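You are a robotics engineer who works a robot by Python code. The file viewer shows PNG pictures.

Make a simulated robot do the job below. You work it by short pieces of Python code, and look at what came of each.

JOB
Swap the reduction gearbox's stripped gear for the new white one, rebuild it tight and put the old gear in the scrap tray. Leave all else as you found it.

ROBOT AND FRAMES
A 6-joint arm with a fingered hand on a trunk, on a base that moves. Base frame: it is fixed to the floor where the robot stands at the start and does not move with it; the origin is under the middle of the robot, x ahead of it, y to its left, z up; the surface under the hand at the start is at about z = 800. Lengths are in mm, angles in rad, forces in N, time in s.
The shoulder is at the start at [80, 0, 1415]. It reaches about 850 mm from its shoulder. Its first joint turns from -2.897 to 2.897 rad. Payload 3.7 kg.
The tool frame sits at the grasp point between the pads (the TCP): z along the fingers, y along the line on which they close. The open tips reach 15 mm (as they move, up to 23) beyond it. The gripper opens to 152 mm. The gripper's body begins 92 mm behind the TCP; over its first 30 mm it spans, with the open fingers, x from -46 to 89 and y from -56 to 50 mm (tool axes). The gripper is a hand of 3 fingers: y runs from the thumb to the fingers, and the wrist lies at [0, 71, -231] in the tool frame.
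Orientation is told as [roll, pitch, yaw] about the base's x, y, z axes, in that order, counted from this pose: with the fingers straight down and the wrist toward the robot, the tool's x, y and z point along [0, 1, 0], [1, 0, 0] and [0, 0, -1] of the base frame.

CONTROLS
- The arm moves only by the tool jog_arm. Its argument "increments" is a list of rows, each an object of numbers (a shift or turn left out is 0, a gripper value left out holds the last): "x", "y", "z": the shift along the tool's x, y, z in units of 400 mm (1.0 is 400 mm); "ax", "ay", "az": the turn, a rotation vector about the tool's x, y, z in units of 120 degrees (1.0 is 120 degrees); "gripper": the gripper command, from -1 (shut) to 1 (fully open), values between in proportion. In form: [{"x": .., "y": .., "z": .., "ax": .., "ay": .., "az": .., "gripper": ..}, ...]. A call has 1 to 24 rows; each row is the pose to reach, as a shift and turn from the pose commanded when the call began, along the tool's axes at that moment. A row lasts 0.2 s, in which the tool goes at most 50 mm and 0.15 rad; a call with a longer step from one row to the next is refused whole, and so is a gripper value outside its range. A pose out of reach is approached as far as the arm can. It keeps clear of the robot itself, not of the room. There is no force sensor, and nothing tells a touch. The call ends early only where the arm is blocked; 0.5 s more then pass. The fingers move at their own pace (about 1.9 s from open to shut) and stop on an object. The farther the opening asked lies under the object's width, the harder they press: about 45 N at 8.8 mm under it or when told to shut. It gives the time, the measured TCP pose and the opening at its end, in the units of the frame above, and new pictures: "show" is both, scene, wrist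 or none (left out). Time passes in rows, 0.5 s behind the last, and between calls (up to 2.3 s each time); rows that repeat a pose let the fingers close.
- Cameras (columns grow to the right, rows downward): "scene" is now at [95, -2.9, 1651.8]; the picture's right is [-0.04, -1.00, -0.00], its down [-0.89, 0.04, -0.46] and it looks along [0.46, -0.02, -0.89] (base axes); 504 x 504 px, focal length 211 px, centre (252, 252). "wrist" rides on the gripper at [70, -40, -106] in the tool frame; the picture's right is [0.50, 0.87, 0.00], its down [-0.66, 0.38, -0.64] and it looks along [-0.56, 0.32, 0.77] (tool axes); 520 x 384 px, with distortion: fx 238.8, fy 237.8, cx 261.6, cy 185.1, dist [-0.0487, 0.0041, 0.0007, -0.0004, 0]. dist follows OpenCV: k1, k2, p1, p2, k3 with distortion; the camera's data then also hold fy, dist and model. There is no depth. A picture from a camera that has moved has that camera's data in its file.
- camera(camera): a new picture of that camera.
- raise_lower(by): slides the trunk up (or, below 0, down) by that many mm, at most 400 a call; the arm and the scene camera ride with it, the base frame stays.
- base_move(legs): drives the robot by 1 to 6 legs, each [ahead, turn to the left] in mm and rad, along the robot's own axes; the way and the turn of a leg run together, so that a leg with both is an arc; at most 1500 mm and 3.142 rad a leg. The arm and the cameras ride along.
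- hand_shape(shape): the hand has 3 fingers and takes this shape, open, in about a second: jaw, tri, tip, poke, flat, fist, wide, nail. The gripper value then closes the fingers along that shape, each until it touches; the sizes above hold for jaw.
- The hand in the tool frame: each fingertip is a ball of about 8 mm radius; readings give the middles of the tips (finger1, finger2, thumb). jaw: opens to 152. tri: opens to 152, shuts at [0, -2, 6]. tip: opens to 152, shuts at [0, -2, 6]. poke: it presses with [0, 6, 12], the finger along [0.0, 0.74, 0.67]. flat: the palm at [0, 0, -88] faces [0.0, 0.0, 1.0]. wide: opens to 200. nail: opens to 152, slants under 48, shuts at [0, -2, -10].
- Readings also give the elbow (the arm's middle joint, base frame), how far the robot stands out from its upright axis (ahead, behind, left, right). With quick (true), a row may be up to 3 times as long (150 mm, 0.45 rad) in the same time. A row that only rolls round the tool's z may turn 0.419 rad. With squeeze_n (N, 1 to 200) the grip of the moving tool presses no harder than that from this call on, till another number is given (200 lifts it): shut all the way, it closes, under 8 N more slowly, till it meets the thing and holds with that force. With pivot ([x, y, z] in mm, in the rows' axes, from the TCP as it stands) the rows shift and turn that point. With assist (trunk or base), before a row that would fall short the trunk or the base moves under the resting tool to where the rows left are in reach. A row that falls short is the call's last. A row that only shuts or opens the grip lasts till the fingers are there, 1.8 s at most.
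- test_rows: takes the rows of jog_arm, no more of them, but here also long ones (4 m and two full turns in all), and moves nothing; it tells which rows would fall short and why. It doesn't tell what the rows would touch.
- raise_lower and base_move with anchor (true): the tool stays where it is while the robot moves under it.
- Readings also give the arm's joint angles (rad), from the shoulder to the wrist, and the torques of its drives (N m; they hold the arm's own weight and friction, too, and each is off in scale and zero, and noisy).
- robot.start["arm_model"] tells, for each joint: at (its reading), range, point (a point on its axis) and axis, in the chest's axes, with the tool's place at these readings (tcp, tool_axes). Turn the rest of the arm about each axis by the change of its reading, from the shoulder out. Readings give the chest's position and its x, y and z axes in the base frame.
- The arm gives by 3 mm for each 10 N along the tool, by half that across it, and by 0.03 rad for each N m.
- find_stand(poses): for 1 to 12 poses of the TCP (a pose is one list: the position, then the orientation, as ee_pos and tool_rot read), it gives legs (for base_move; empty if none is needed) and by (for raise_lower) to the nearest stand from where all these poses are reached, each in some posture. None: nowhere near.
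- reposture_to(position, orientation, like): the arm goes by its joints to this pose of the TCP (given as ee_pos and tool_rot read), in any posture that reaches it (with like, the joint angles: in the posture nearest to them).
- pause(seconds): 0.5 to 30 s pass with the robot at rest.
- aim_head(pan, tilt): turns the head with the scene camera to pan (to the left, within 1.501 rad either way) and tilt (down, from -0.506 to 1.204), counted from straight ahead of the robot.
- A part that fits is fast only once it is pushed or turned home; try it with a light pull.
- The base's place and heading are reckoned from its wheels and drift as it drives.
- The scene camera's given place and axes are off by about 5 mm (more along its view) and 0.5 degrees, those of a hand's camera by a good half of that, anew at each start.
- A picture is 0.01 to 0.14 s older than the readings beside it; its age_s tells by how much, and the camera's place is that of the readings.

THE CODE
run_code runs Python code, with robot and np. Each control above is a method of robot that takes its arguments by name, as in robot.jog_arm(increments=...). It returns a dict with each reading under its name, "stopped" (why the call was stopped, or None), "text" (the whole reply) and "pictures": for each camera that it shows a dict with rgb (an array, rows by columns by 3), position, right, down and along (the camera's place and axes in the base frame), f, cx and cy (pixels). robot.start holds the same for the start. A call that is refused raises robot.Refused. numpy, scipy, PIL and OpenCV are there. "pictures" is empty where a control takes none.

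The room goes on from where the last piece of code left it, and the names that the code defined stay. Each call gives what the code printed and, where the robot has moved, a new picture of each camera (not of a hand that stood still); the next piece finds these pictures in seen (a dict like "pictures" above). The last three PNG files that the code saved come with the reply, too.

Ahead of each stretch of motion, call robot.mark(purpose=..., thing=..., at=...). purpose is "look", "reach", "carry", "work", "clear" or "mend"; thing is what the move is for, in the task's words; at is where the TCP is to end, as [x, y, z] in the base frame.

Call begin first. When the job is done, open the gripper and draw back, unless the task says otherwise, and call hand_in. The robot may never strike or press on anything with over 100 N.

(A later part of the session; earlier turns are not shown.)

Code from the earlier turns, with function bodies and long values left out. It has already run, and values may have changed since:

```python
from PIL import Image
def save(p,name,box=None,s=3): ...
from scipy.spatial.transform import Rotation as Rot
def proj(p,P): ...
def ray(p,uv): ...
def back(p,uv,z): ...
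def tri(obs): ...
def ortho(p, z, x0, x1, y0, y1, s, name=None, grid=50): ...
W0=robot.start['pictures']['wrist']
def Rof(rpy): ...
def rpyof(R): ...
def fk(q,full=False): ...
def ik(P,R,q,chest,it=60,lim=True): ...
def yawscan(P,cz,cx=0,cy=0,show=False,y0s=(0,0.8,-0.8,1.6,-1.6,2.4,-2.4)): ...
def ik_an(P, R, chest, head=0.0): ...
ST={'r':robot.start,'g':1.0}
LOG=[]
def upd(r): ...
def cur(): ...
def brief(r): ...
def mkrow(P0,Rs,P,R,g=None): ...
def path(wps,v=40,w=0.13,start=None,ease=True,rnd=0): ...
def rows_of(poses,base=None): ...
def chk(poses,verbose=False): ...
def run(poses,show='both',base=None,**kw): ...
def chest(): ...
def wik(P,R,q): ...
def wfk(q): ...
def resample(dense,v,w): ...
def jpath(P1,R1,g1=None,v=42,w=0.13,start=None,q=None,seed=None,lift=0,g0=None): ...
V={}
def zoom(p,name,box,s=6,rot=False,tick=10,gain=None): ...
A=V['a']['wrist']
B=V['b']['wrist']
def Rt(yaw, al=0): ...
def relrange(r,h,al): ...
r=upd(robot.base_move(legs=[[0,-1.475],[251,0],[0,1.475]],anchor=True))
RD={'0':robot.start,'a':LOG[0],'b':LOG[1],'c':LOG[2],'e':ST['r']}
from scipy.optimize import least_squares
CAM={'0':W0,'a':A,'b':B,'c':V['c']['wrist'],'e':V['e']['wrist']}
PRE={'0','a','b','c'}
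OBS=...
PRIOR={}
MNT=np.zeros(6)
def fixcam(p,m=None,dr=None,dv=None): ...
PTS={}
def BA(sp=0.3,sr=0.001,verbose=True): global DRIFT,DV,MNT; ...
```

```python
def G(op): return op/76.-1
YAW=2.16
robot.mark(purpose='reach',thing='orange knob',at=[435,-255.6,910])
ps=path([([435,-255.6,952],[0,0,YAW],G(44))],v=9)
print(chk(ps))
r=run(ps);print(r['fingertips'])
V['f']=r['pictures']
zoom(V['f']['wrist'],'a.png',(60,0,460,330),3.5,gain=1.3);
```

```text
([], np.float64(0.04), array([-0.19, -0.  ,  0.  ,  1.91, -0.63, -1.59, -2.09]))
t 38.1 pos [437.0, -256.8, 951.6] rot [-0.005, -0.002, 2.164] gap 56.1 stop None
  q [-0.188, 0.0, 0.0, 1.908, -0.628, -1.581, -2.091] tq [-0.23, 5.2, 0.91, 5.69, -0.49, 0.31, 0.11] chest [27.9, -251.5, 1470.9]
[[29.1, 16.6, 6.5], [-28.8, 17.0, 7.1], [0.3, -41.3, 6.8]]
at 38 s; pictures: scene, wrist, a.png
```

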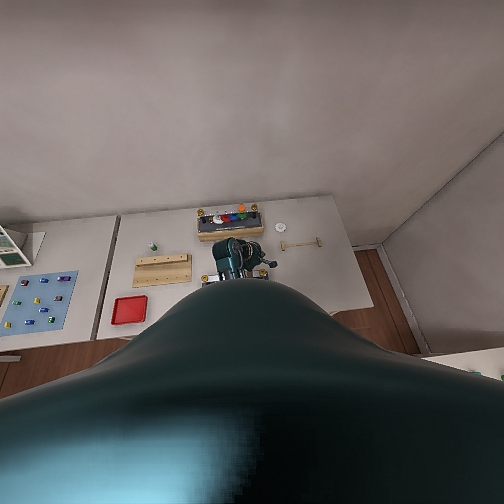

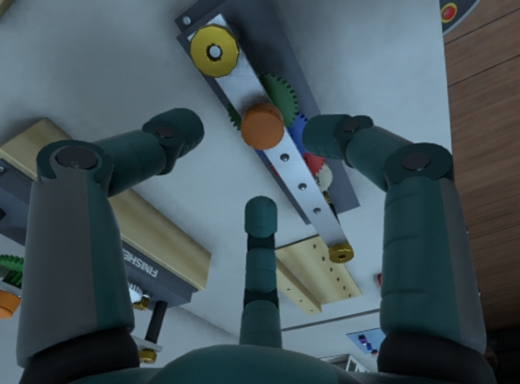

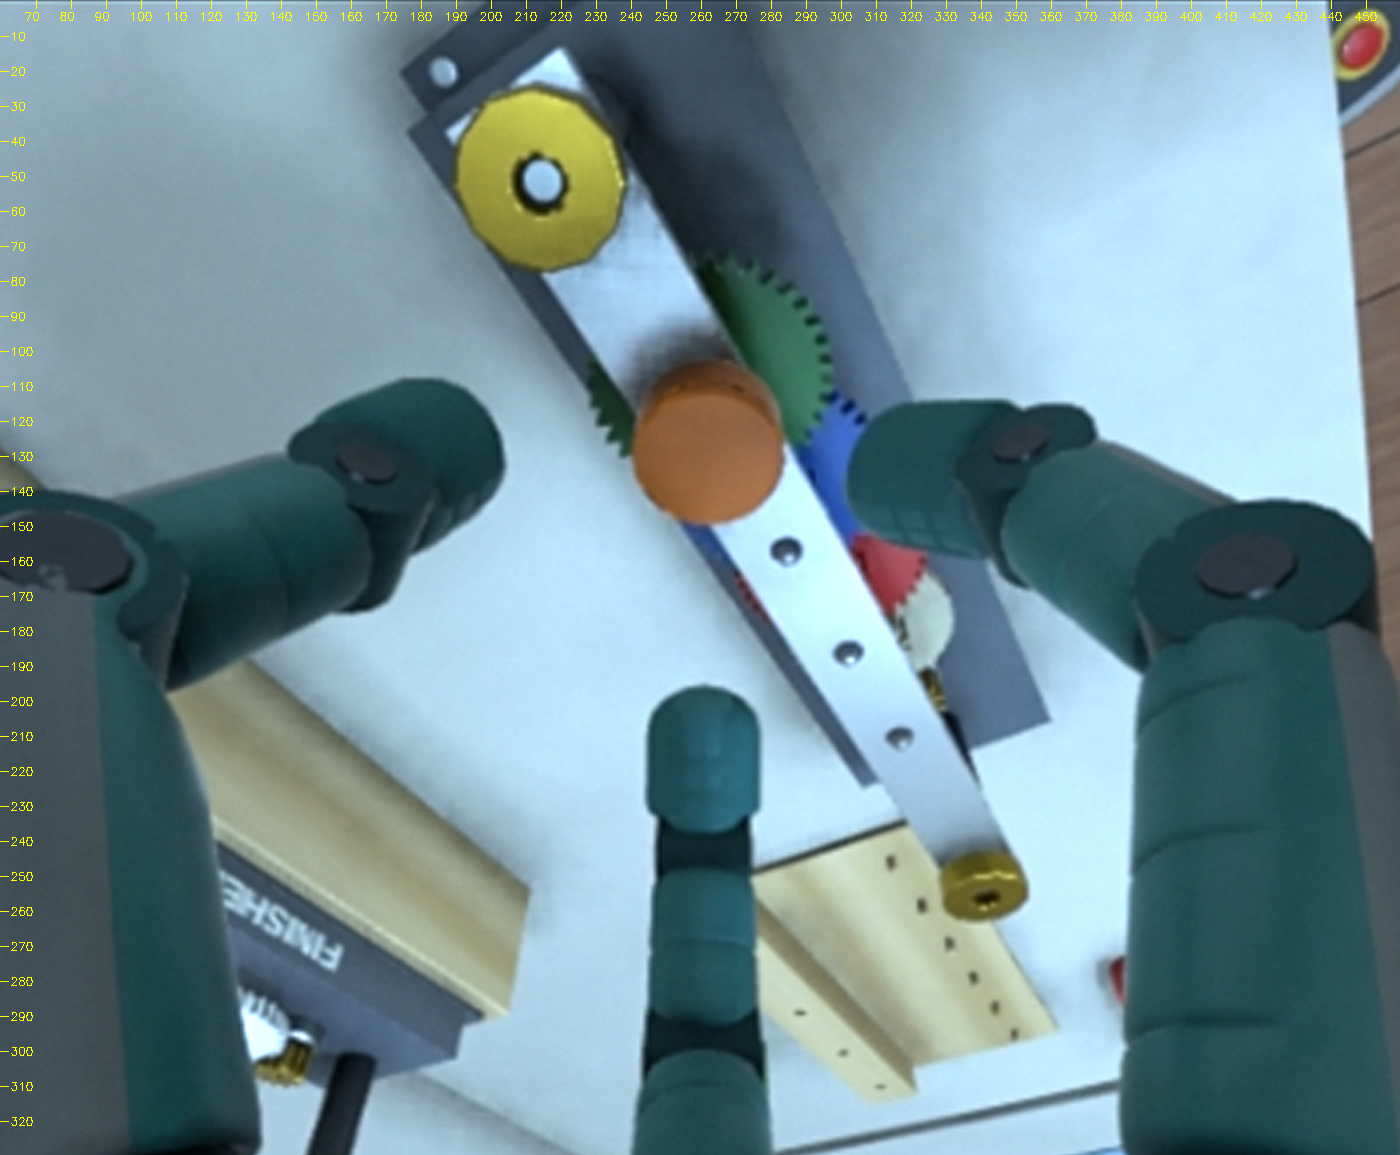

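```python
def Z(x,y,box,s): return (x/s+box[0]-0.5,y/s+box[1]-0.5)
b=(60,0);s=3.5
CAM['f']=V['f']['wrist']
OBS['f']={n:Z(*p,b,s) for n,p in dict(nutR=(541,182),knob=(708,453),s3=(787,550),s2=(848,653),s1=(900,737),nutL=(987,899),scB=(443,72),flB=(400,72),bBR=(407,132),bFL=(1051,720),bBL=(865,787),brFR=(562,47),plL=(530,889)).items()}
BA()
rr=robot.camera(camera='wrist');print(rr.keys(),rr['text'])
F2=rr['pictures']['wrist'];print(F2['position'],V['f']['wrist']['position'])
MR=np.array([[0.5,0.866,0],[-0.6634,0.383,-0.6428],[-0.5567,0.3214,0.766]]).T;MP=np.array([70,-40,-106.])
def toolcam(p=None):
    q=dict(p if p else W0);q.update(position=MP,right=MR[:,0],down=MR[:,1],along=MR[:,2]);return fixcam(q)
def camtool(p):
    R=np.stack([p['right'],p['down'],p['along']],1)@MR.T;return p['position']-R@MP,R
for k in CAM: P,R=camtool(CAM[k]);print(k,P,rpyof(R)*1000)
zoom(F2,'a.png',(0,60,520,384),2.8,gain=1.5);
```

```text
mount [1.3  2.9  2.96] [-0.03 -1.47 -1.15] sd [0.71 1.81 2.15] [2.07 3.33 3.55] drift [ 5.1  -0.06 -4.76] cost 20.1
  bBL [461.   -54.16 829.88] [2.01 5.28 5.76]
  bBR [ 481.06 -326.36  825.59] [ 3.71  0.66 10.18]
  bFL [383.24 -61.73 831.14] [1.36 2.63 3.82]
  brFR [ 428.23 -323.8   888.06] [0.97 0.57 4.46]
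  flB [ 478.84 -338.08  812.01] [1.59 0.68 5.02]
  knob [ 434.58 -255.18  909.68] [0.79 0.94 3.15]
  nutL [423.2  -79.36 908.46] [1.32 2.26 3.23]
  nutR [ 438.06 -309.6   907.53] [0.87 0.63 3.39]
  plL [648.7  -28.22 809.41] [4.66 4.98 5.57]
  plR [ 659.54 -331.31  818.45] [8.96 1.44 8.75]
  rackBR [580.31  11.48 807.79] [4.92 7.08 7.11]
  restA [ 582.83 -430.63  814.65] [4.17 2.15 6.72]
  restB [ 637.66 -418.95  806.67] [5.39 2.13 7.1 ]
  s1 [ 427.64 -148.94  896.26] [1.05 1.66 3.18]
  s2 [ 430.15 -183.75  895.47] [0.94 1.42 3.18]
  s3 [ 432.24 -219.47  896.08] [0.85 1.17 3.18]
  scB [ 470.74 -333.38  806.89] [1.82 0.6  6.21]
  scF [ 410.29 -337.21  811.76] [0.88 0.68 4.78]
  white [ 713.68 -423.99  821.96] [7.19 2.47 7.15]
dict_keys(['stopped', 'text', 'taken', 'pictures']) taken
[ 400.2 -326.1 1056.7] [ 400.4 -326.4 1056.7]
0 [ 421.97 -425.08 1056.22] [-0.24 -0.05  0.98]
a [ 457.48 -326.86  998.79] [ -16.29 -149.69  983.94]
b [ 391.78 -259.43 1010.26] [  -2.46   -1.99 1563.07]
c [ 404.96 -255.62 1000.58] [  -4.84   -1.17 2160.96]
e [ 410.28 -252.12 1000.33] [  -8.16    1.05 2163.75]
f [ 436.58 -253.6   951.22] [  -6.04   -2.35 2162.44]
at 38 s; pictures: a.png
```

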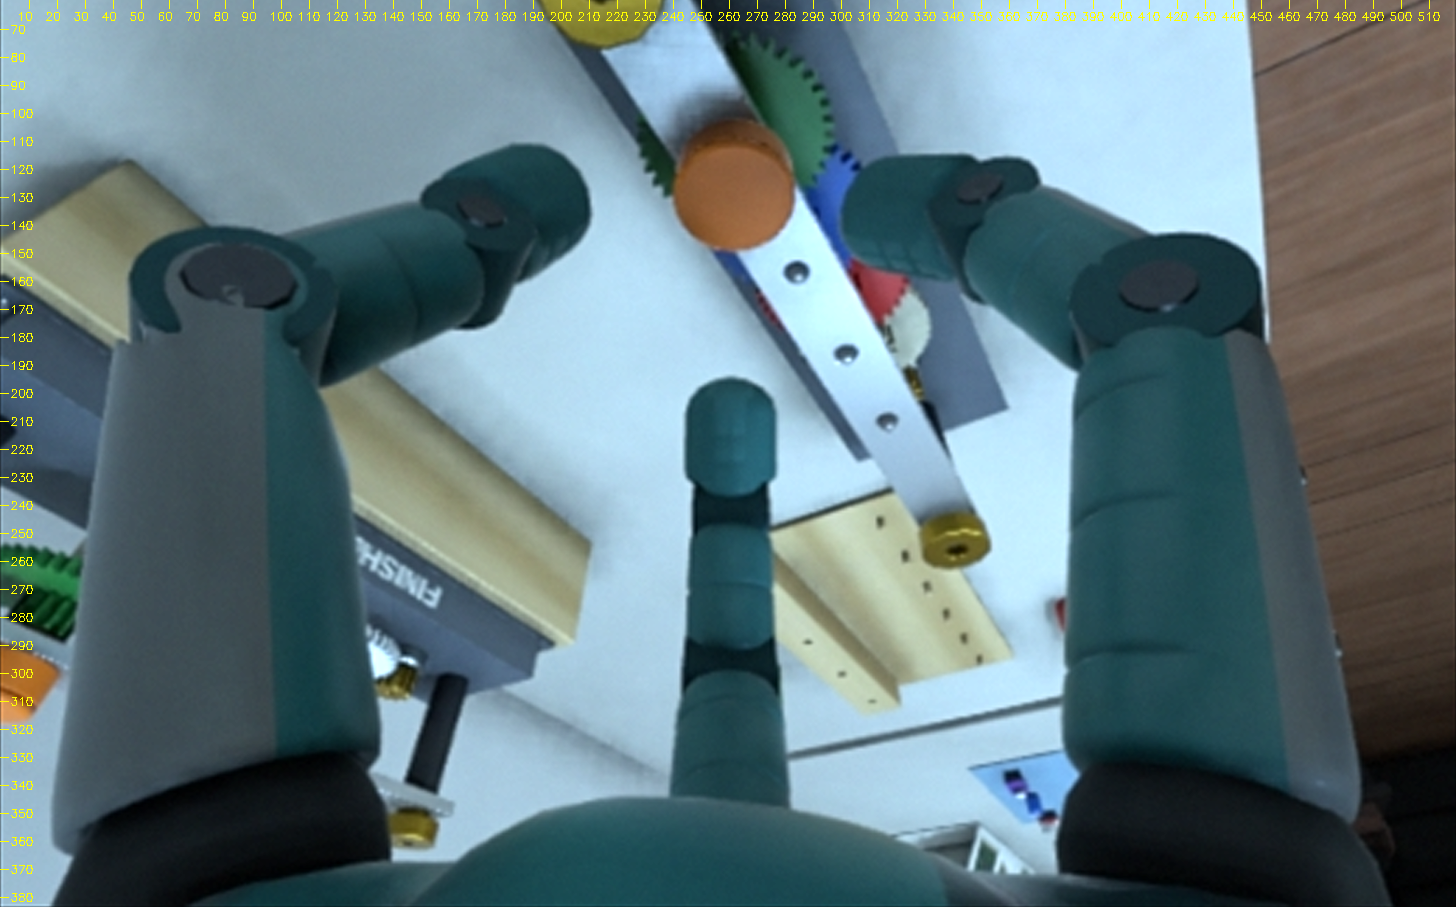

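```python
r=upd(robot.pause(seconds=0.5));print(r['fingertips'],r['finger_gap'],r['ee_pos'])
tc=toolcam()
def onplane(uv,ang,off):
    n=np.array([-np.sin(ang),np.cos(ang),0]);n*=np.sign(n@tc['position']);d=ray(tc,uv)
    X=tc['position']+d*(off-n@tc['position'])/(n@d);return round(X@[np.cos(ang),np.sin(ang),0],1),round(X[2],1)
for nm,ang,pts in [('f1',np.radians(30),[(349.5,126),(413.5,161.5)]),('th',np.radians(-90),[(171,134.5),(85,158.5)])]:
    print(nm,onplane(pts[0],ang,11),onplane(pts[1],ang,13))
print(proj(tc,r['fingertips']))
```

```text
[[26.2, 14.4, 6.3], [-25.8, 15.2, 6.3], [0.2, -30.0, 6.9]] 43.2 [436.6, -256.3, 951.5]
f1 (np.float64(48.7), np.float64(-17.8)) (np.float64(57.7), np.float64(-51.9))
th (np.float64(45.5), np.float64(-22.0)) (np.float64(60.8), np.float64(-52.9))
[[307.51 137.4 ]
 [259.76 199.92]
 [209.87 137.31]]
at 39 s; pictures: scene, wrist
```

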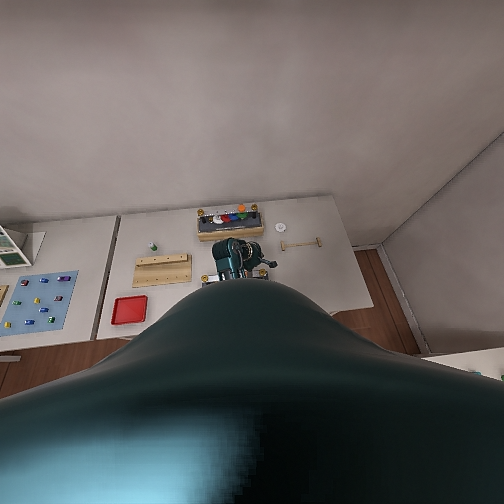

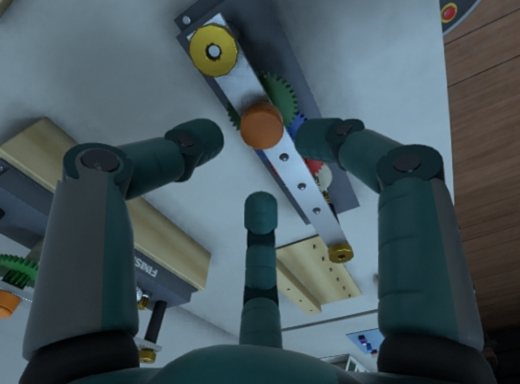

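```python
def meas(p=None):
    p=p if p else robot.camera(camera='wrist')['pictures']['wrist']
    ST['pic']=p;return camtool(p)
def sync():
    ST['cmd']=meas();return ST['cmd']
def cur(): return ST['cmd']
def circ(tips):
    t=np.array(tips,float);Am=np.c_[2*t[:,:2],np.ones(3)];s=np.linalg.solve(Am,(t[:,:2]**2).sum(1));return s[:2],np.sqrt(s[2]+s[:2]@s[:2])
def rep(r=None):
    r=r if r else ST['r'];P,R=meas(r['pictures'].get('wrist') if r.get('pictures') else None);Pc,Rc=ST['cmd']
    c,rad=circ(r['fingertips']);cw=P+R@np.array([c[0],c[1],np.mean(np.array(r['fingertips'])[:,2])])
    print(f"t {r['time_s']} cam-TCP {P} err {P-Pc} rot err(mrad) {Rot.from_matrix(R@Rc.T).as_rotvec()*1000} ee err {np.array(r['ee_pos'])-Pc} stop {r['stopped']}")
    print(f"   gap {r['finger_gap']} tips {r['fingertips']} centre {c} r {rad:.1f} world {cw} tq {r['joint torques']} chest {r['chest position'][2]}")
    return P,R,cw
def run(poses,show='wrist',quiet=False,**kw):
    for i in range(0,len(poses),24):
        ch=poses[i:i+24]
        r=upd(robot.jog_arm(increments=rows_of(ch,ST['cmd']),show=show,**kw))
        ST['g']=ch[-1][2];ST['cmd']=(ch[-1][0],ch[-1][1])
        if r['stopped']:
            print('STOPPED',r['text']);rep(r);sync();LOG.append(r);raise RuntimeError('stopped')
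    LOG.append(r)
    if not quiet: rep(r)
    return r
def hold(g,n=1):
    P,R=ST['cmd'];return [(P,R,g)]*n
print(sync()[0])
ps=path([([434.6,-255.2,915],[0,0,YAW],None,14),([434.6,-255.2,907.5],[0,0,YAW],None,4)])
r=run(ps);V['g']=r['pictures']
zoom(V['g']['wrist'],'a.png',(140,0,400,310),4,gain=1.5);
```

```text
[ 436.31 -253.13  951.11]
t 40.0 cam-TCP [ 434.02 -257.03  908.57] err [-0.58 -1.83  1.07] rot err(mrad) [-4.04  7.13  1.28] ee err [-1.7 -2.1  0.5] stop None
   gap 43.6 tips [[26.9, 15.0, 6.8], [-25.8, 15.2, 6.3], [0.2, -30.0, 6.9]] centre [0.49 0.25] r 30.2 world [ 433.42 -257.13  901.9 ] tq [0.08, 6.0, 1.23, 5.32, -0.47, 0.28, 0.1] chest 1470.9
at 40 s; pictures: scene, wrist, a.png
```

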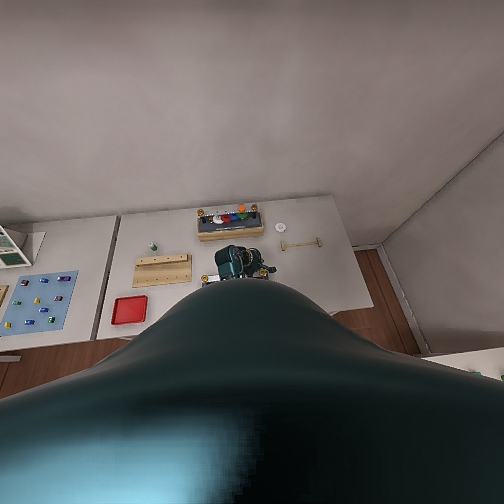

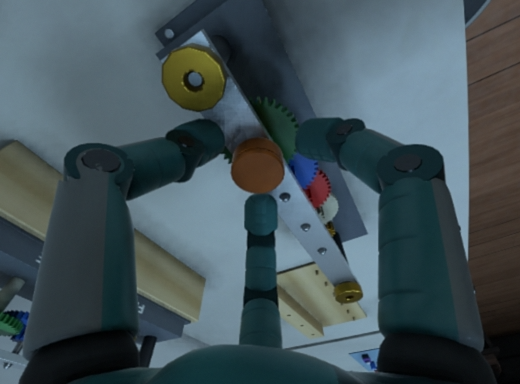

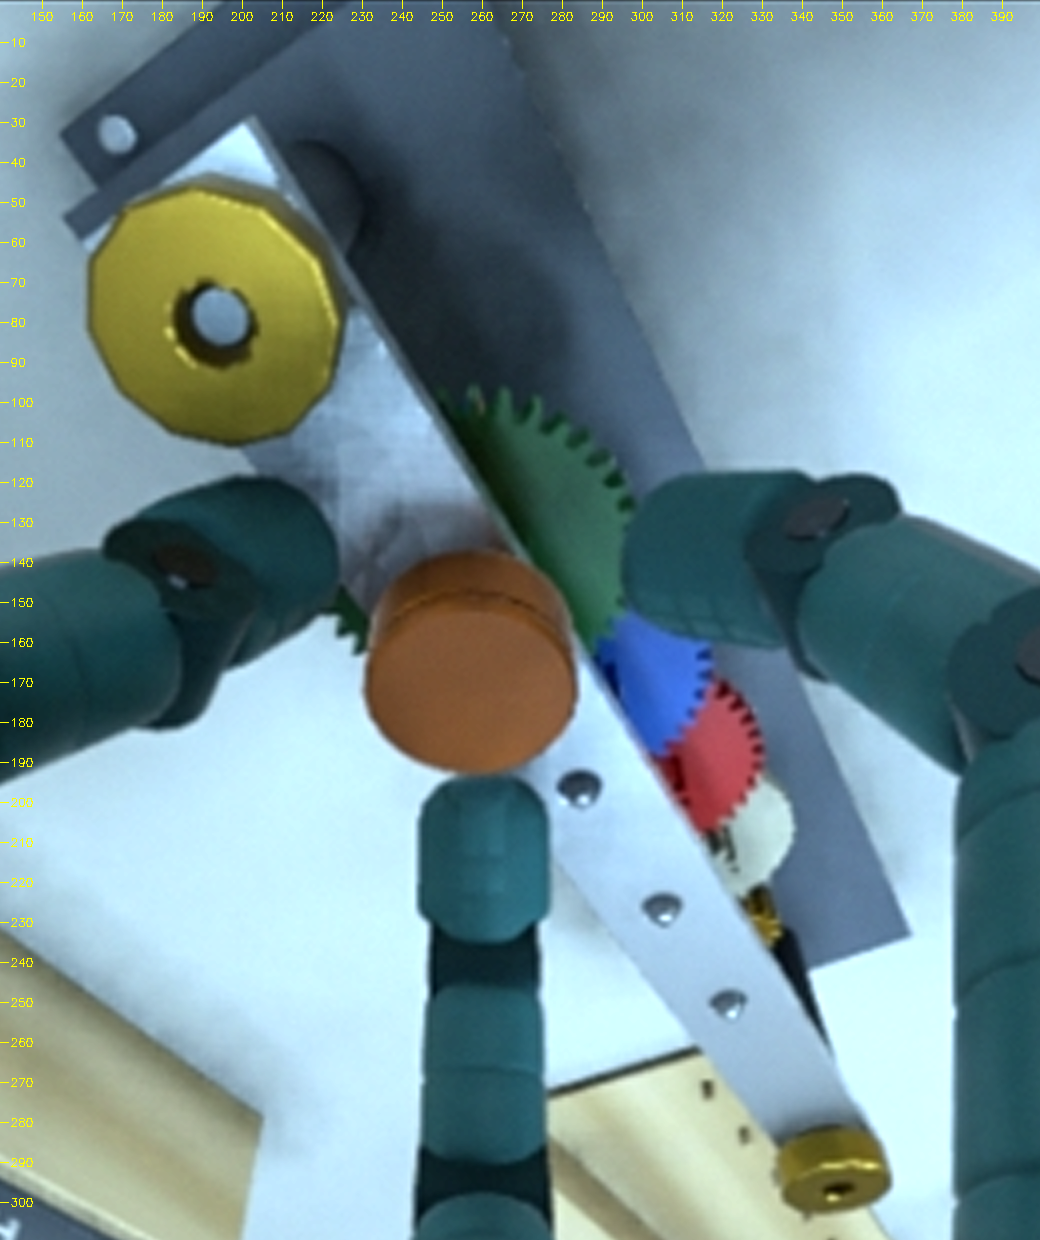

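```python
Fprev=ST.get('prevseen')
b=(140,0);s=4
CAM['g']=V['g']['wrist']
OBS['g']={n:Z(*p,b,s) for n,p in dict(nutR=(213,321),knob=(471,684),s3=(580,789),s2=(662,909),s1=(728,1004),nutL=(837,1190),scB=(117,134),flB=(60,133),bBR=(63,217),bFL=(912,934),brFR=(250,117),plL=(263,1116)).items()}
BA()
G2=robot.camera(camera='wrist')['pictures']['wrist'];print(camtool(G2)[0],rpyof(camtool(G2)[1])*1000)
i1=zoom(V['g']['wrist'],None,(150,100,370,260),4,gain=1.5);i2=zoom(G2,None,(150,100,370,260),4,gain=1.5)
Image.fromarray(np.vstack([i1,i2])).save('a.png')
```

```text
mount [1.68 3.3  2.92] [ 1.47 -2.84 -1.92] sd [0.7  1.82 2.16] [2.02 3.38 3.63] drift [ 5.47 -0.5  -5.15] cost 28.3
  bBL [461.44 -54.5  829.47] [2.02 5.17 5.67]
  bBR [ 479.29 -326.94  831.42] [2.13 0.64 5.88]
  bFL [383.6  -62.48 831.1 ] [1.36 1.86 3.27]
  brFR [ 428.33 -324.28  888.81] [0.97 0.55 4.38]
  flB [ 479.42 -338.81  811.08] [1.52 0.67 4.76]
  knob [ 434.97 -255.42  909.22] [0.72 0.79 2.92]
  nutL [423.66 -79.74 908.27] [1.3  1.57 2.96]
  nutR [ 438.42 -310.05  907.49] [0.82 0.61 3.2 ]
  plL [650.42 -27.48 807.65] [3.29 3.5  4.2 ]
  plR [ 658.63 -331.96  819.52] [8.55 1.46 8.4 ]
  rackBR [580.94  10.97 807.24] [4.86 6.82 6.96]
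  restA [ 581.66 -430.64  816.62] [4.01 2.1  6.53]
  restB [ 636.11 -419.05  808.64] [5.2  2.1  6.91]
  s1 [ 427.99 -149.55  896.49] [1.02 1.21 2.95]
  s2 [ 430.31 -184.73  896.4 ] [0.9  1.09 2.96]
  s3 [ 432.41 -220.17  896.77] [0.79 0.92 2.94]
  scB [ 470.22 -333.9   809.75] [1.59 0.59 5.37]
  scF [ 410.41 -337.75  812.37] [0.85 0.66 4.6 ]
  white [ 711.59 -424.08  823.78] [6.96 2.44 6.99]
[ 434.02 -257.03  908.57] [   8.17   -0.61 2161.28]
at 40 s; pictures: a.png
```

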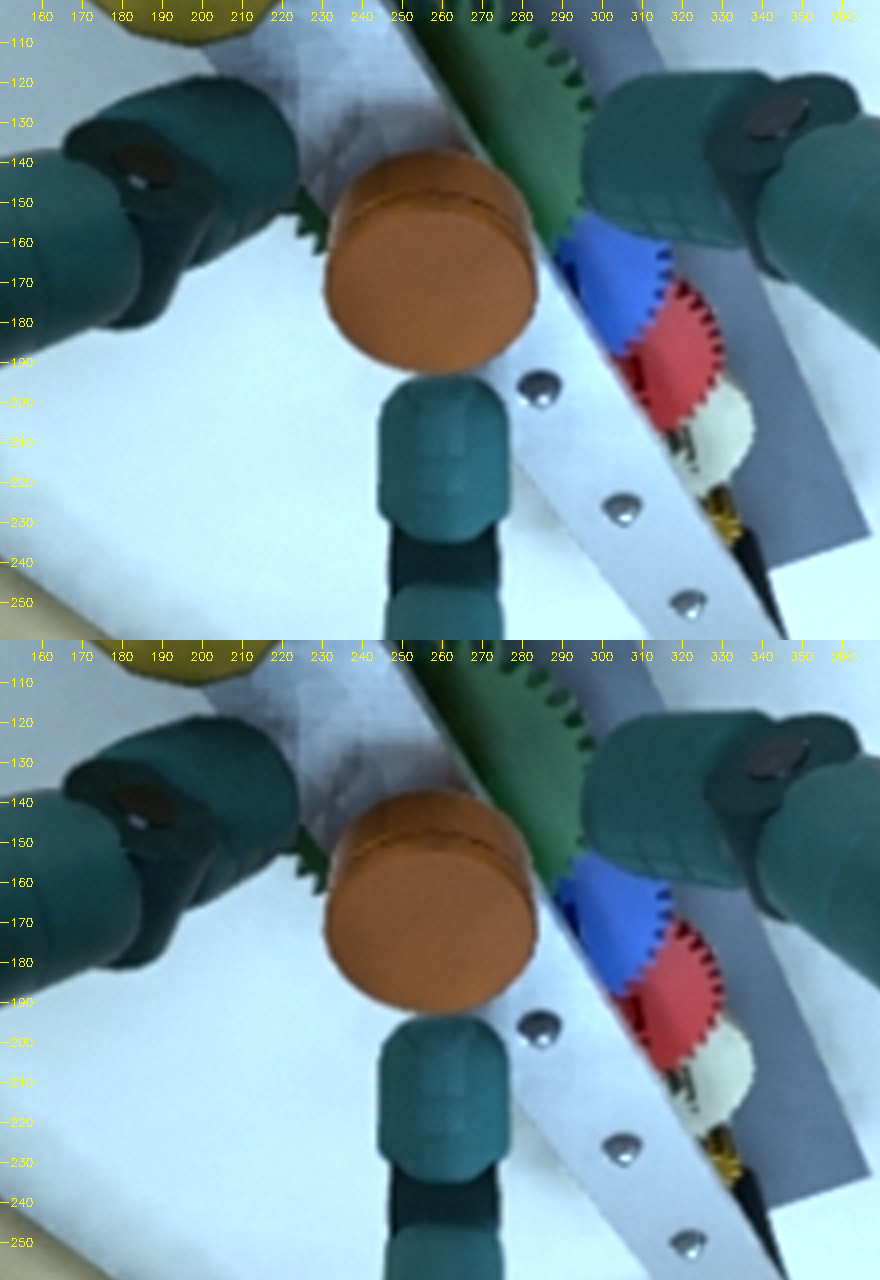

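```python
robot.mark(purpose='reach',thing='orange knob',at=[435,-255,909.5])
ps=path([([435.2,-254.2,909.5],[-0.005,0,YAW],None)])
ps+=[(ps[-1][0],ps[-1][1],-1.0)]
r=run(ps,squeeze_n=30);V['h']=r['pictures']
zoom(V['h']['wrist'],'a.png',(140,60,400,310),4,gain=1.5);
```

```text
t 42.3 cam-TCP [ 434.82 -256.23  908.49] err [-0.38 -2.03 -1.01] rot err(mrad) [-2.27  8.03 -3.57] ee err [ 0.3 -2.2 -0.5] stop None
   gap 27.2 tips [[16.5, 8.7, 4.4], [-17.8, 11.0, 5.0], [-0.7, -18.6, 4.4]] centre [-1.26  0.82] r 19.4 world [ 435.39 -254.85  903.89] tq [-1.13, 7.29, 1.04, 6.21, -0.18, 0.65, 0.34] chest 1470.9
at 42 s; pictures: scene, wrist, a.png
```

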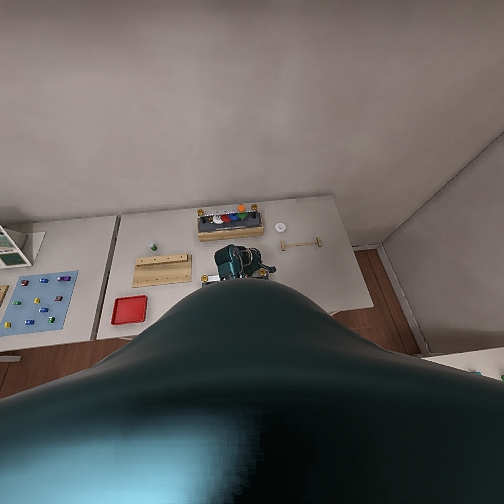

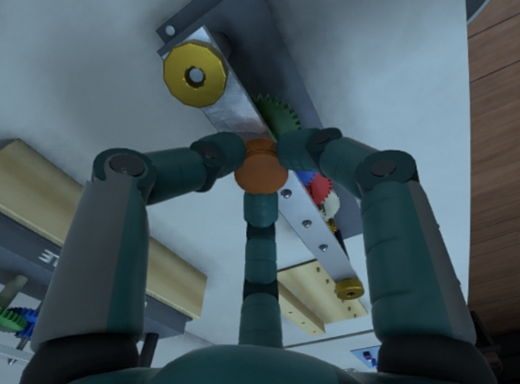

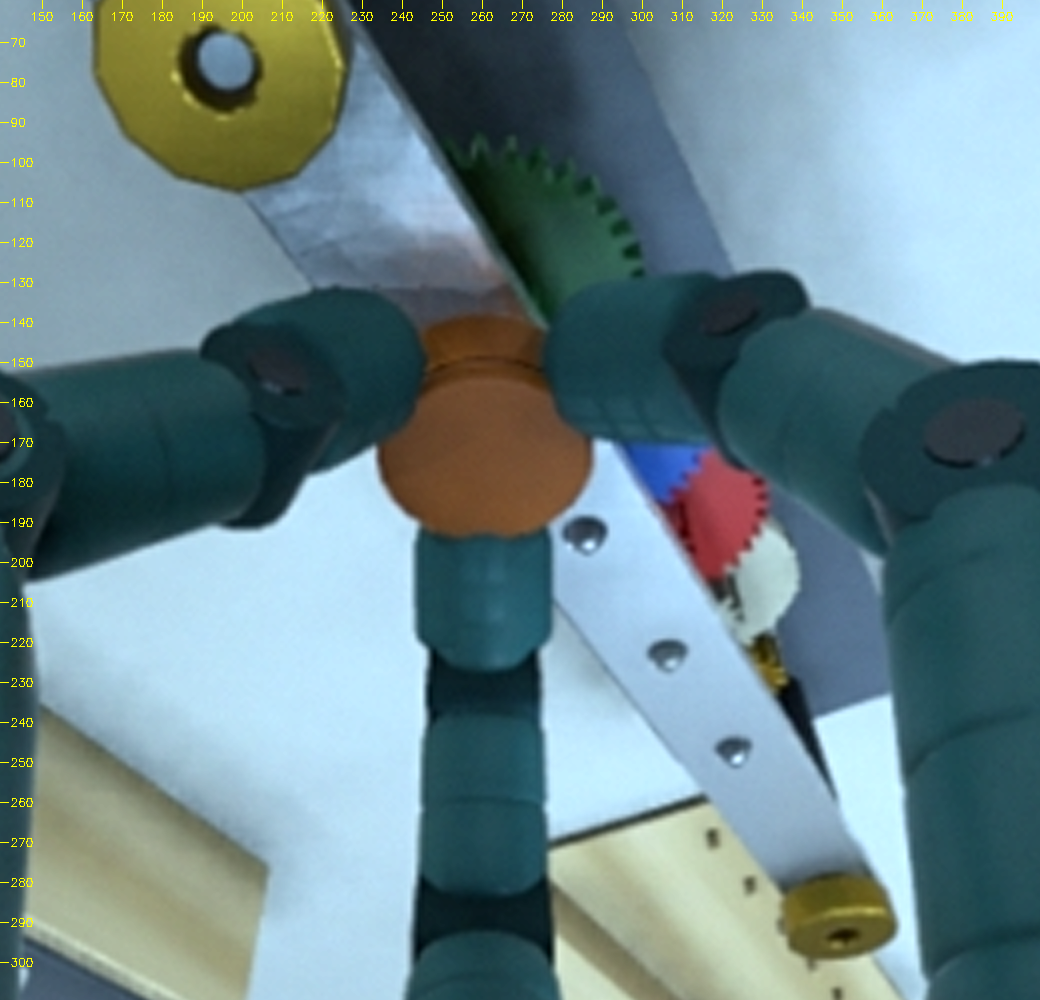

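```python
def pnp(p,obs,sp=3,sr=0.004):
    ns=list(obs);X=np.array([PTS[n] for n in ns]);U=np.array([obs[n] for n in ns])
    f=lambda d:np.r_[((proj(fixcam(p,dv=d),X)-U)/0.4).ravel(),d/([sp]*3+[sr]*3)]
    s=least_squares(f,np.zeros(6),x_scale=[1,1,1,.003,.003,.003]);d=s.x
    P,R=camtool(p);Rd=Rot.from_rotvec(d[3:]).as_matrix()
    Pn=p['position']+d[:3]+Rd@(P-p['position'])
    return Pn,Rd@R,d,np.round(s.fun[:-6].reshape(-1,2)*0.4,1)
b=(140,60);s=4
oh={n:Z(*p,b,s) for n,p in dict(nutR=(220,70),s3=(585,534),s2=(667,654),s1=(733,750),nutL=(843,937),plL=(269,866)).items()}
Pn,Rn,d,res=pnp(V['h']['wrist'],oh);print(Pn,d*[1,1,1,1000,1000,1000],res.tolist())
for k in DV: print(k,DV[k]*[1,1,1,1000,1000,1000])
hc=fixcam(V['h']['wrist'],dv=d)
uv=Z(485,455,b,s)
for z in (909,911,913,915): print(z,back(hc,uv,z))
for rr in LOG[-4:]+[ST['r']]:
    ch=np.array(rr['chest position']);p,R=fk(np.array(rr['joint angles']));print(ch, np.array([27.5,-251.5,1470.9])+np.array(rr['chest axes']).T@p,rr['ee_pos'],camtool(rr['pictures']['wrist'])[0] if rr['pictures'] else '',rr['robot x, y, heading'])
```

```text
[ 434.57 -255.91  910.53] [-0.41  0.34  2.   -0.3  -1.6   0.17] [[0.0, -0.1], [-0.0, 0.2], [0.0, 0.1], [0.1, -0.0], [-0.2, -0.2], [0.1, 0.1]]
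a [-0.02  0.04 -0.03  0.13  0.16  0.07]
b [ 0.11 -0.08 -0.13 -0.06 -0.36 -0.04]
c [-0.09  0.04  0.06  0.4   0.05 -0.  ]
e [-0.06  0.03  0.18  0.27  0.39 -0.27]
0 [ 0.   -0.01 -0.01 -0.05  0.02 -0.05]
f [ 0.51 -0.75  0.02 -1.29 -0.39 -0.44]
g [-0.36  0.59 -0.08  0.17  0.06  0.82]
909 [ 435.7 -251.   909. ]
911 [ 435.02 -252.34  911.  ]
913 [ 434.34 -253.68  913.  ]
915 [ 433.66 -255.03  915.  ]
[  -1.    -0.3 1414.7] [ 431.94 -507.18 1057.21] [404.5, -255.9, 1000.0] [ 404.96 -255.62 1000.58] [-2.3, -5.0, 0.001]
[  27.9 -251.5 1470.9] [ 436.27 -256.24  952.51] [437.0, -256.8, 951.6] [ 436.58 -253.6   951.22] [26.2, -251.5, -0.005]
[  27.6 -251.5 1470.9] [ 433.08 -257.68  909.69] [432.9, -257.3, 908.0] [ 434.02 -257.03  908.57] [26.2, -251.5, -0.005]
[  27.6 -251.9 1470.9] [ 433.85 -256.74  911.19] [435.5, -256.4, 909.0] [ 434.82 -256.23  908.49] [26.2, -251.5, -0.005]
[  27.6 -251.9 1470.9] [ 433.85 -256.74  911.19] [435.5, -256.4, 909.0] [ 434.82 -256.23  908.49] [26.2, -251.5, -0.005]
at 42 s; pictures: none, as the robot has not moved
```

```python
def fuse(r,p=None):
    p=p if p else r['pictures']['wrist']
    P1,R1=camtool(p);P2=np.array(r['ee_pos']);R2=Rof(r['tool_rot'])
    P=(P1+P2)/2;R=Rot.from_rotvec(Rot.from_matrix(R2@R1.T).as_rotvec()/2).as_matrix()@R1
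    q=dict(p);Rc=R@MR;q.update(position=P+R@MP,right=Rc[:,0],down=Rc[:,1],along=Rc[:,2]);return q
def fkw(r):
    p,R=fk(np.array(r['joint angles']));Rc=Rot.from_euler('z',-0.0046).as_matrix()
    return np.array([27.6,-251.6,r['chest position'][2]])+Rc@p,Rc@R
def rep(r=None):
    r=r if r else ST['r'];p=r['pictures'].get('wrist') if r.get('pictures') else None
    if p is None:p=robot.camera(camera='wrist')['pictures']['wrist']
    p=fuse(r,p);ST['pic']=p;P,R=camtool(p);Pc,Rc=ST['cmd'];Pf,Rf=fkw(r)
    c,rad=circ(r['fingertips']);cw=P+R@np.array([c[0],c[1],np.mean(np.array(r['fingertips'])[:,2])])
    print(f"t {r['time_s']} TCP {P} err {P-Pc} rot err {Rot.from_matrix(R@Rc.T).as_rotvec()*1000} fk err {Pf-Pc} {Rot.from_matrix(Rf@Rc.T).as_rotvec()*1000} stop {r['stopped']}")
    print(f"   gap {r['finger_gap']} tips {r['fingertips']} centre {c} r {rad:.1f} world {cw} tq {r['joint torques']} chest {r['chest position'][2]}")
    return P,R,cw
def sync():
    ST['cmd']=camtool(fuse(ST['r'],robot.camera(camera='wrist')['pictures']['wrist']));return ST['cmd']
RD.update(f=LOG[3],g=LOG[4],h=LOG[5]);CAM['h']=V['h']['wrist'];OBS['h']=oh
for k in CAM: CAM[k]=fuse(RD[k],CAM[k])
BA(0.7,0.0015)
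def rel(d,v=10,g=None,dyaw=0):
    P,R=ST['cmd'];return path([(P+np.array(d,float),Rot.from_euler('z',dyaw).as_matrix()@R,g,v)])
KNOB_GRASP=ST['cmd']
robot.mark(purpose='work',thing='orange knob',at=list(ST['cmd'][0]+[0,0,14]))
r=run(rel([0,0,14],4));V['i']=ST['pic']
zoom(ST['pic'],'a.png',(140,40,400,290),4,gain=1.5);
```

```text
mount [1.21 2.51 2.83] [-0.27 -2.06 -0.97] sd [0.92 2.07 2.45] [2.22 3.56 3.91] drift [ 5.29 -1.29 -5.39] cost 22.0
  bBL [461.87 -53.49 827.5 ] [2.23 5.54 6.09]
  bBR [ 480.08 -328.12  828.24] [2.29 0.89 6.35]
  bFL [383.39 -61.37 828.93] [1.61 2.65 3.9 ]
  brFR [ 428.87 -325.52  884.91] [1.16 0.83 4.85]
  flB [ 480.58 -340.13  806.63] [1.77 0.9  5.44]
  knob [ 435.34 -255.86  906.87] [1.   1.16 3.41]
  nutL [423.79 -78.97 906.78] [1.54 2.27 3.41]
  nutR [ 438.94 -311.07  904.66] [1.07 0.9  3.71]
  plL [653.16 -25.29 804.5 ] [3.64 3.99 4.61]
  plR [ 664.63 -333.28  813.07] [9.55 1.67 9.4 ]
  rackBR [582.8   13.21 804.54] [5.28 7.51 7.55]
  restA [ 583.24 -432.82  813.61] [4.7  2.36 7.62]
  restB [ 638.55 -421.27  805.21] [6.09 2.34 8.06]
  s1 [ 428.27 -148.95  894.36] [1.27 1.75 3.41]
  s2 [ 430.62 -184.39  894.06] [1.15 1.53 3.41]
  s3 [ 432.76 -220.16  894.22] [1.05 1.32 3.41]
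  scB [ 470.84 -335.11  806.53] [1.97 0.82 6.69]
  scF [ 410.6  -338.88  808.39] [1.07 0.9  5.22]
  white [ 715.2  -426.53  820.24] [8.15 2.71 8.12]
t 43.5 TCP [ 435.1  -256.59  924.84] err [-0.1  -2.39  1.34] rot err [-1.97  6.6  -3.11] fk err [-0.65 -3.11  2.3 ] [-3.42  7.53 -2.99] stop None
   gap 27.0 tips [[14.7, 8.8, 4.8], [-17.8, 11.0, 5.0], [-0.2, -18.1, 4.3]] centre [-2.18  0.57] r 18.8 world [ 436.59 -254.9   920.14] tq [0.36, 7.17, 0.97, 5.86, -0.5, 0.67, 0.18] chest 1470.9
at 43 s; pictures: scene, wrist, a.png
```

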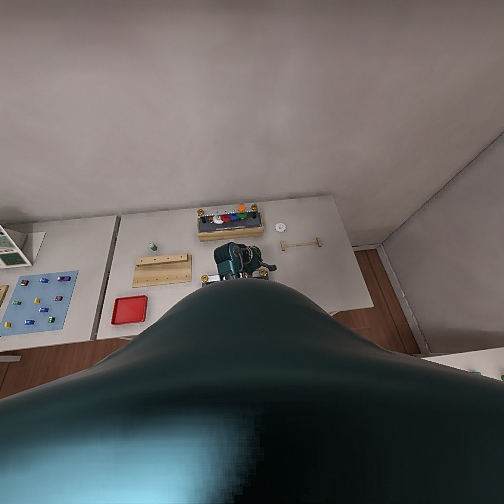

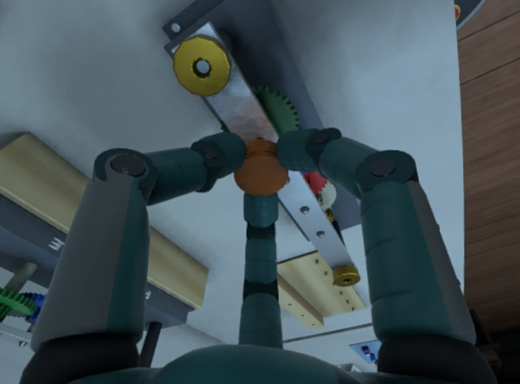

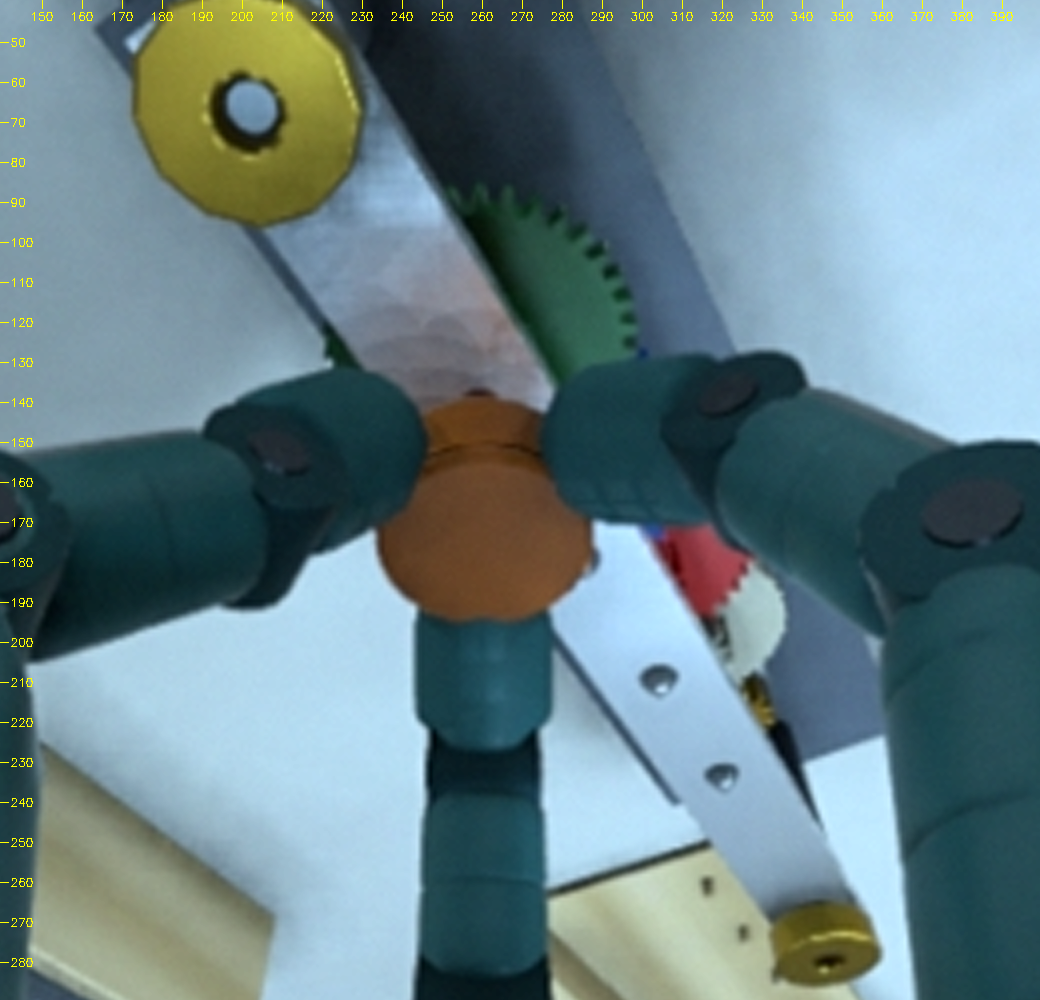

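```python
robot.mark(purpose='carry',thing='orange knob',at=list(ST['cmd'][0]+[0,0,20]))
r=run(rel([0,0,20],7));V['j']=ST['pic']
zoom(ST['pic'],'a.png',(170,40,370,260),5,gain=1.5);
```

```text
t 45.3 TCP [ 434.47 -255.95  944.61] err [-0.73 -1.75  1.11] rot err [-2.41  4.66 -3.33] fk err [ 0.2  -1.83  2.84] [-3.18  3.93 -2.35] stop None
   gap 26.6 tips [[14.7, 8.8, 4.8], [-17.8, 11.0, 5.0], [-0.2, -18.1, 4.3]] centre [-2.18  0.57] r 18.8 world [ 435.97 -254.26  939.91] tq [0.36, 6.05, 1.34, 5.61, -0.43, 0.56, 0.17] chest 1470.9
at 45 s; pictures: scene, wrist, a.png
```

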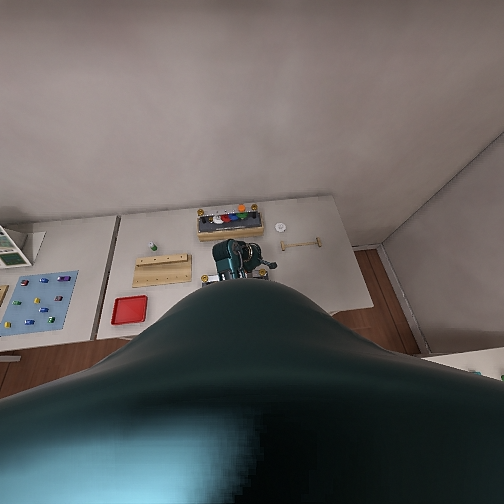

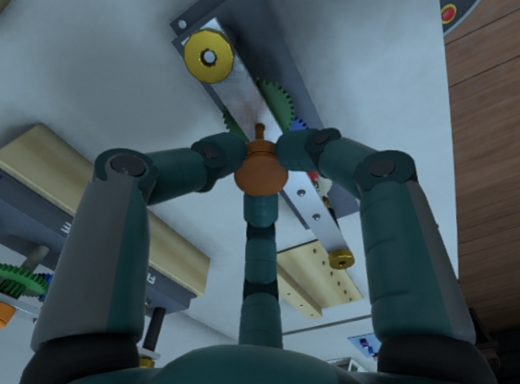

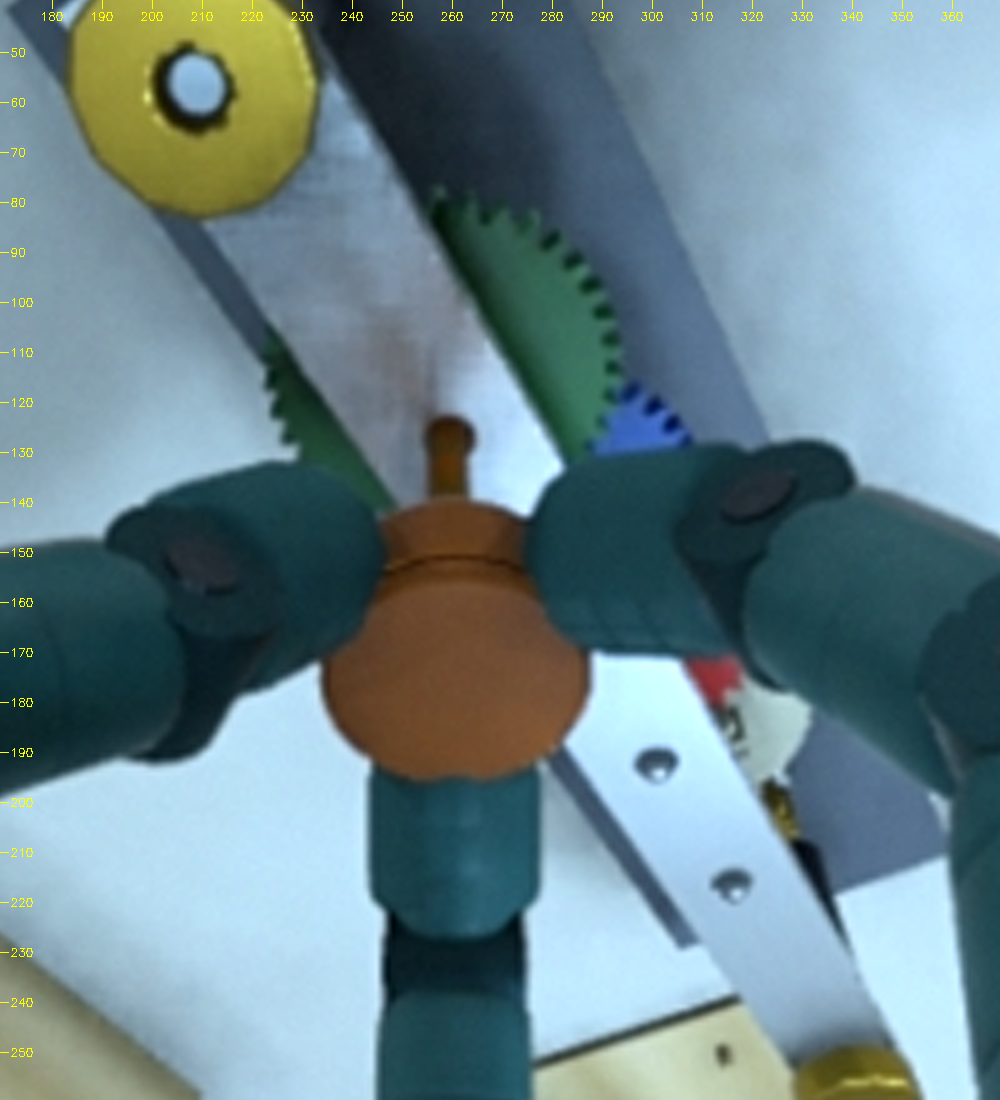

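```python
ims=[robot.camera(camera='wrist')['pictures']['wrist']['rgb'].astype(float) for _ in range(4)]
avg=np.mean(ims,0).astype(np.uint8)
zoom(avg,'a.png',(235,105,290,165),16,gain=2.0)
print(avg[122:146:2,254:265:2].tolist());print(avg[143:150:2,256:262:2].tolist())
zoom(avg,'b.png',(0,225,80,345),9,gain=2.2,rot=True,tick=0)
zoom(V['i'],'c.png',(0,235,80,355),9,gain=2.2,rot=True,tick=0);
```

```text
[[[63, 65, 70], [59, 60, 64], [75, 78, 83], [84, 90, 99], [104, 117, 132], [118, 140, 161]], [[63, 65, 68], [41, 35, 31], [30, 19, 10], [31, 20, 11], [46, 43, 43], [95, 110, 125]], [[59, 60, 63], [31, 22, 12], [38, 23, 6], [40, 25, 7], [38, 28, 17], [47, 51, 58]], [[54, 57, 61], [35, 27, 17], [43, 30, 10], [45, 31, 10], [44, 32, 18], [49, 50, 55]], [[69, 75, 82], [38, 32, 22], [45, 31, 9], [50, 34, 10], [45, 35, 23], [86, 96, 107]], [[72, 78, 85], [45, 35, 25], [54, 33, 8], [59, 36, 9], [56, 45, 33], [112, 130, 145]], [[69, 74, 82], [45, 35, 23], [51, 32, 6], [55, 34, 7], [53, 44, 32], [109, 127, 141]], [[68, 74, 81], [45, 36, 25], [47, 31, 7], [50, 34, 8], [49, 42, 29], [104, 120, 134]], [[67, 72, 78], [44, 37, 29], [46, 34, 16], [50, 37, 17], [49, 42, 30], [101, 114, 124]], [[71, 65, 63], [64, 51, 39], [64, 47, 31], [66, 47, 30], [64, 47, 32], [72, 66, 61]], [[61, 40, 26], [65, 42, 24], [67, 42, 23], [67, 42, 22], [67, 42, 22], [66, 43, 24]], [[64, 41, 24], [66, 41, 22], [67, 42, 22], [67, 41, 21], [67, 42, 21], [68, 43, 23]]]
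[[[67, 43, 24], [67, 42, 22], [68, 42, 22]], [[67, 41, 23], [66, 41, 21], [67, 41, 20]], [[66, 41, 22], [67, 42, 21], [67, 42, 20]], [[68, 43, 21], [70, 44, 21], [70, 43, 20]]]
at 45 s; pictures: a.png, b.png, c.png
```

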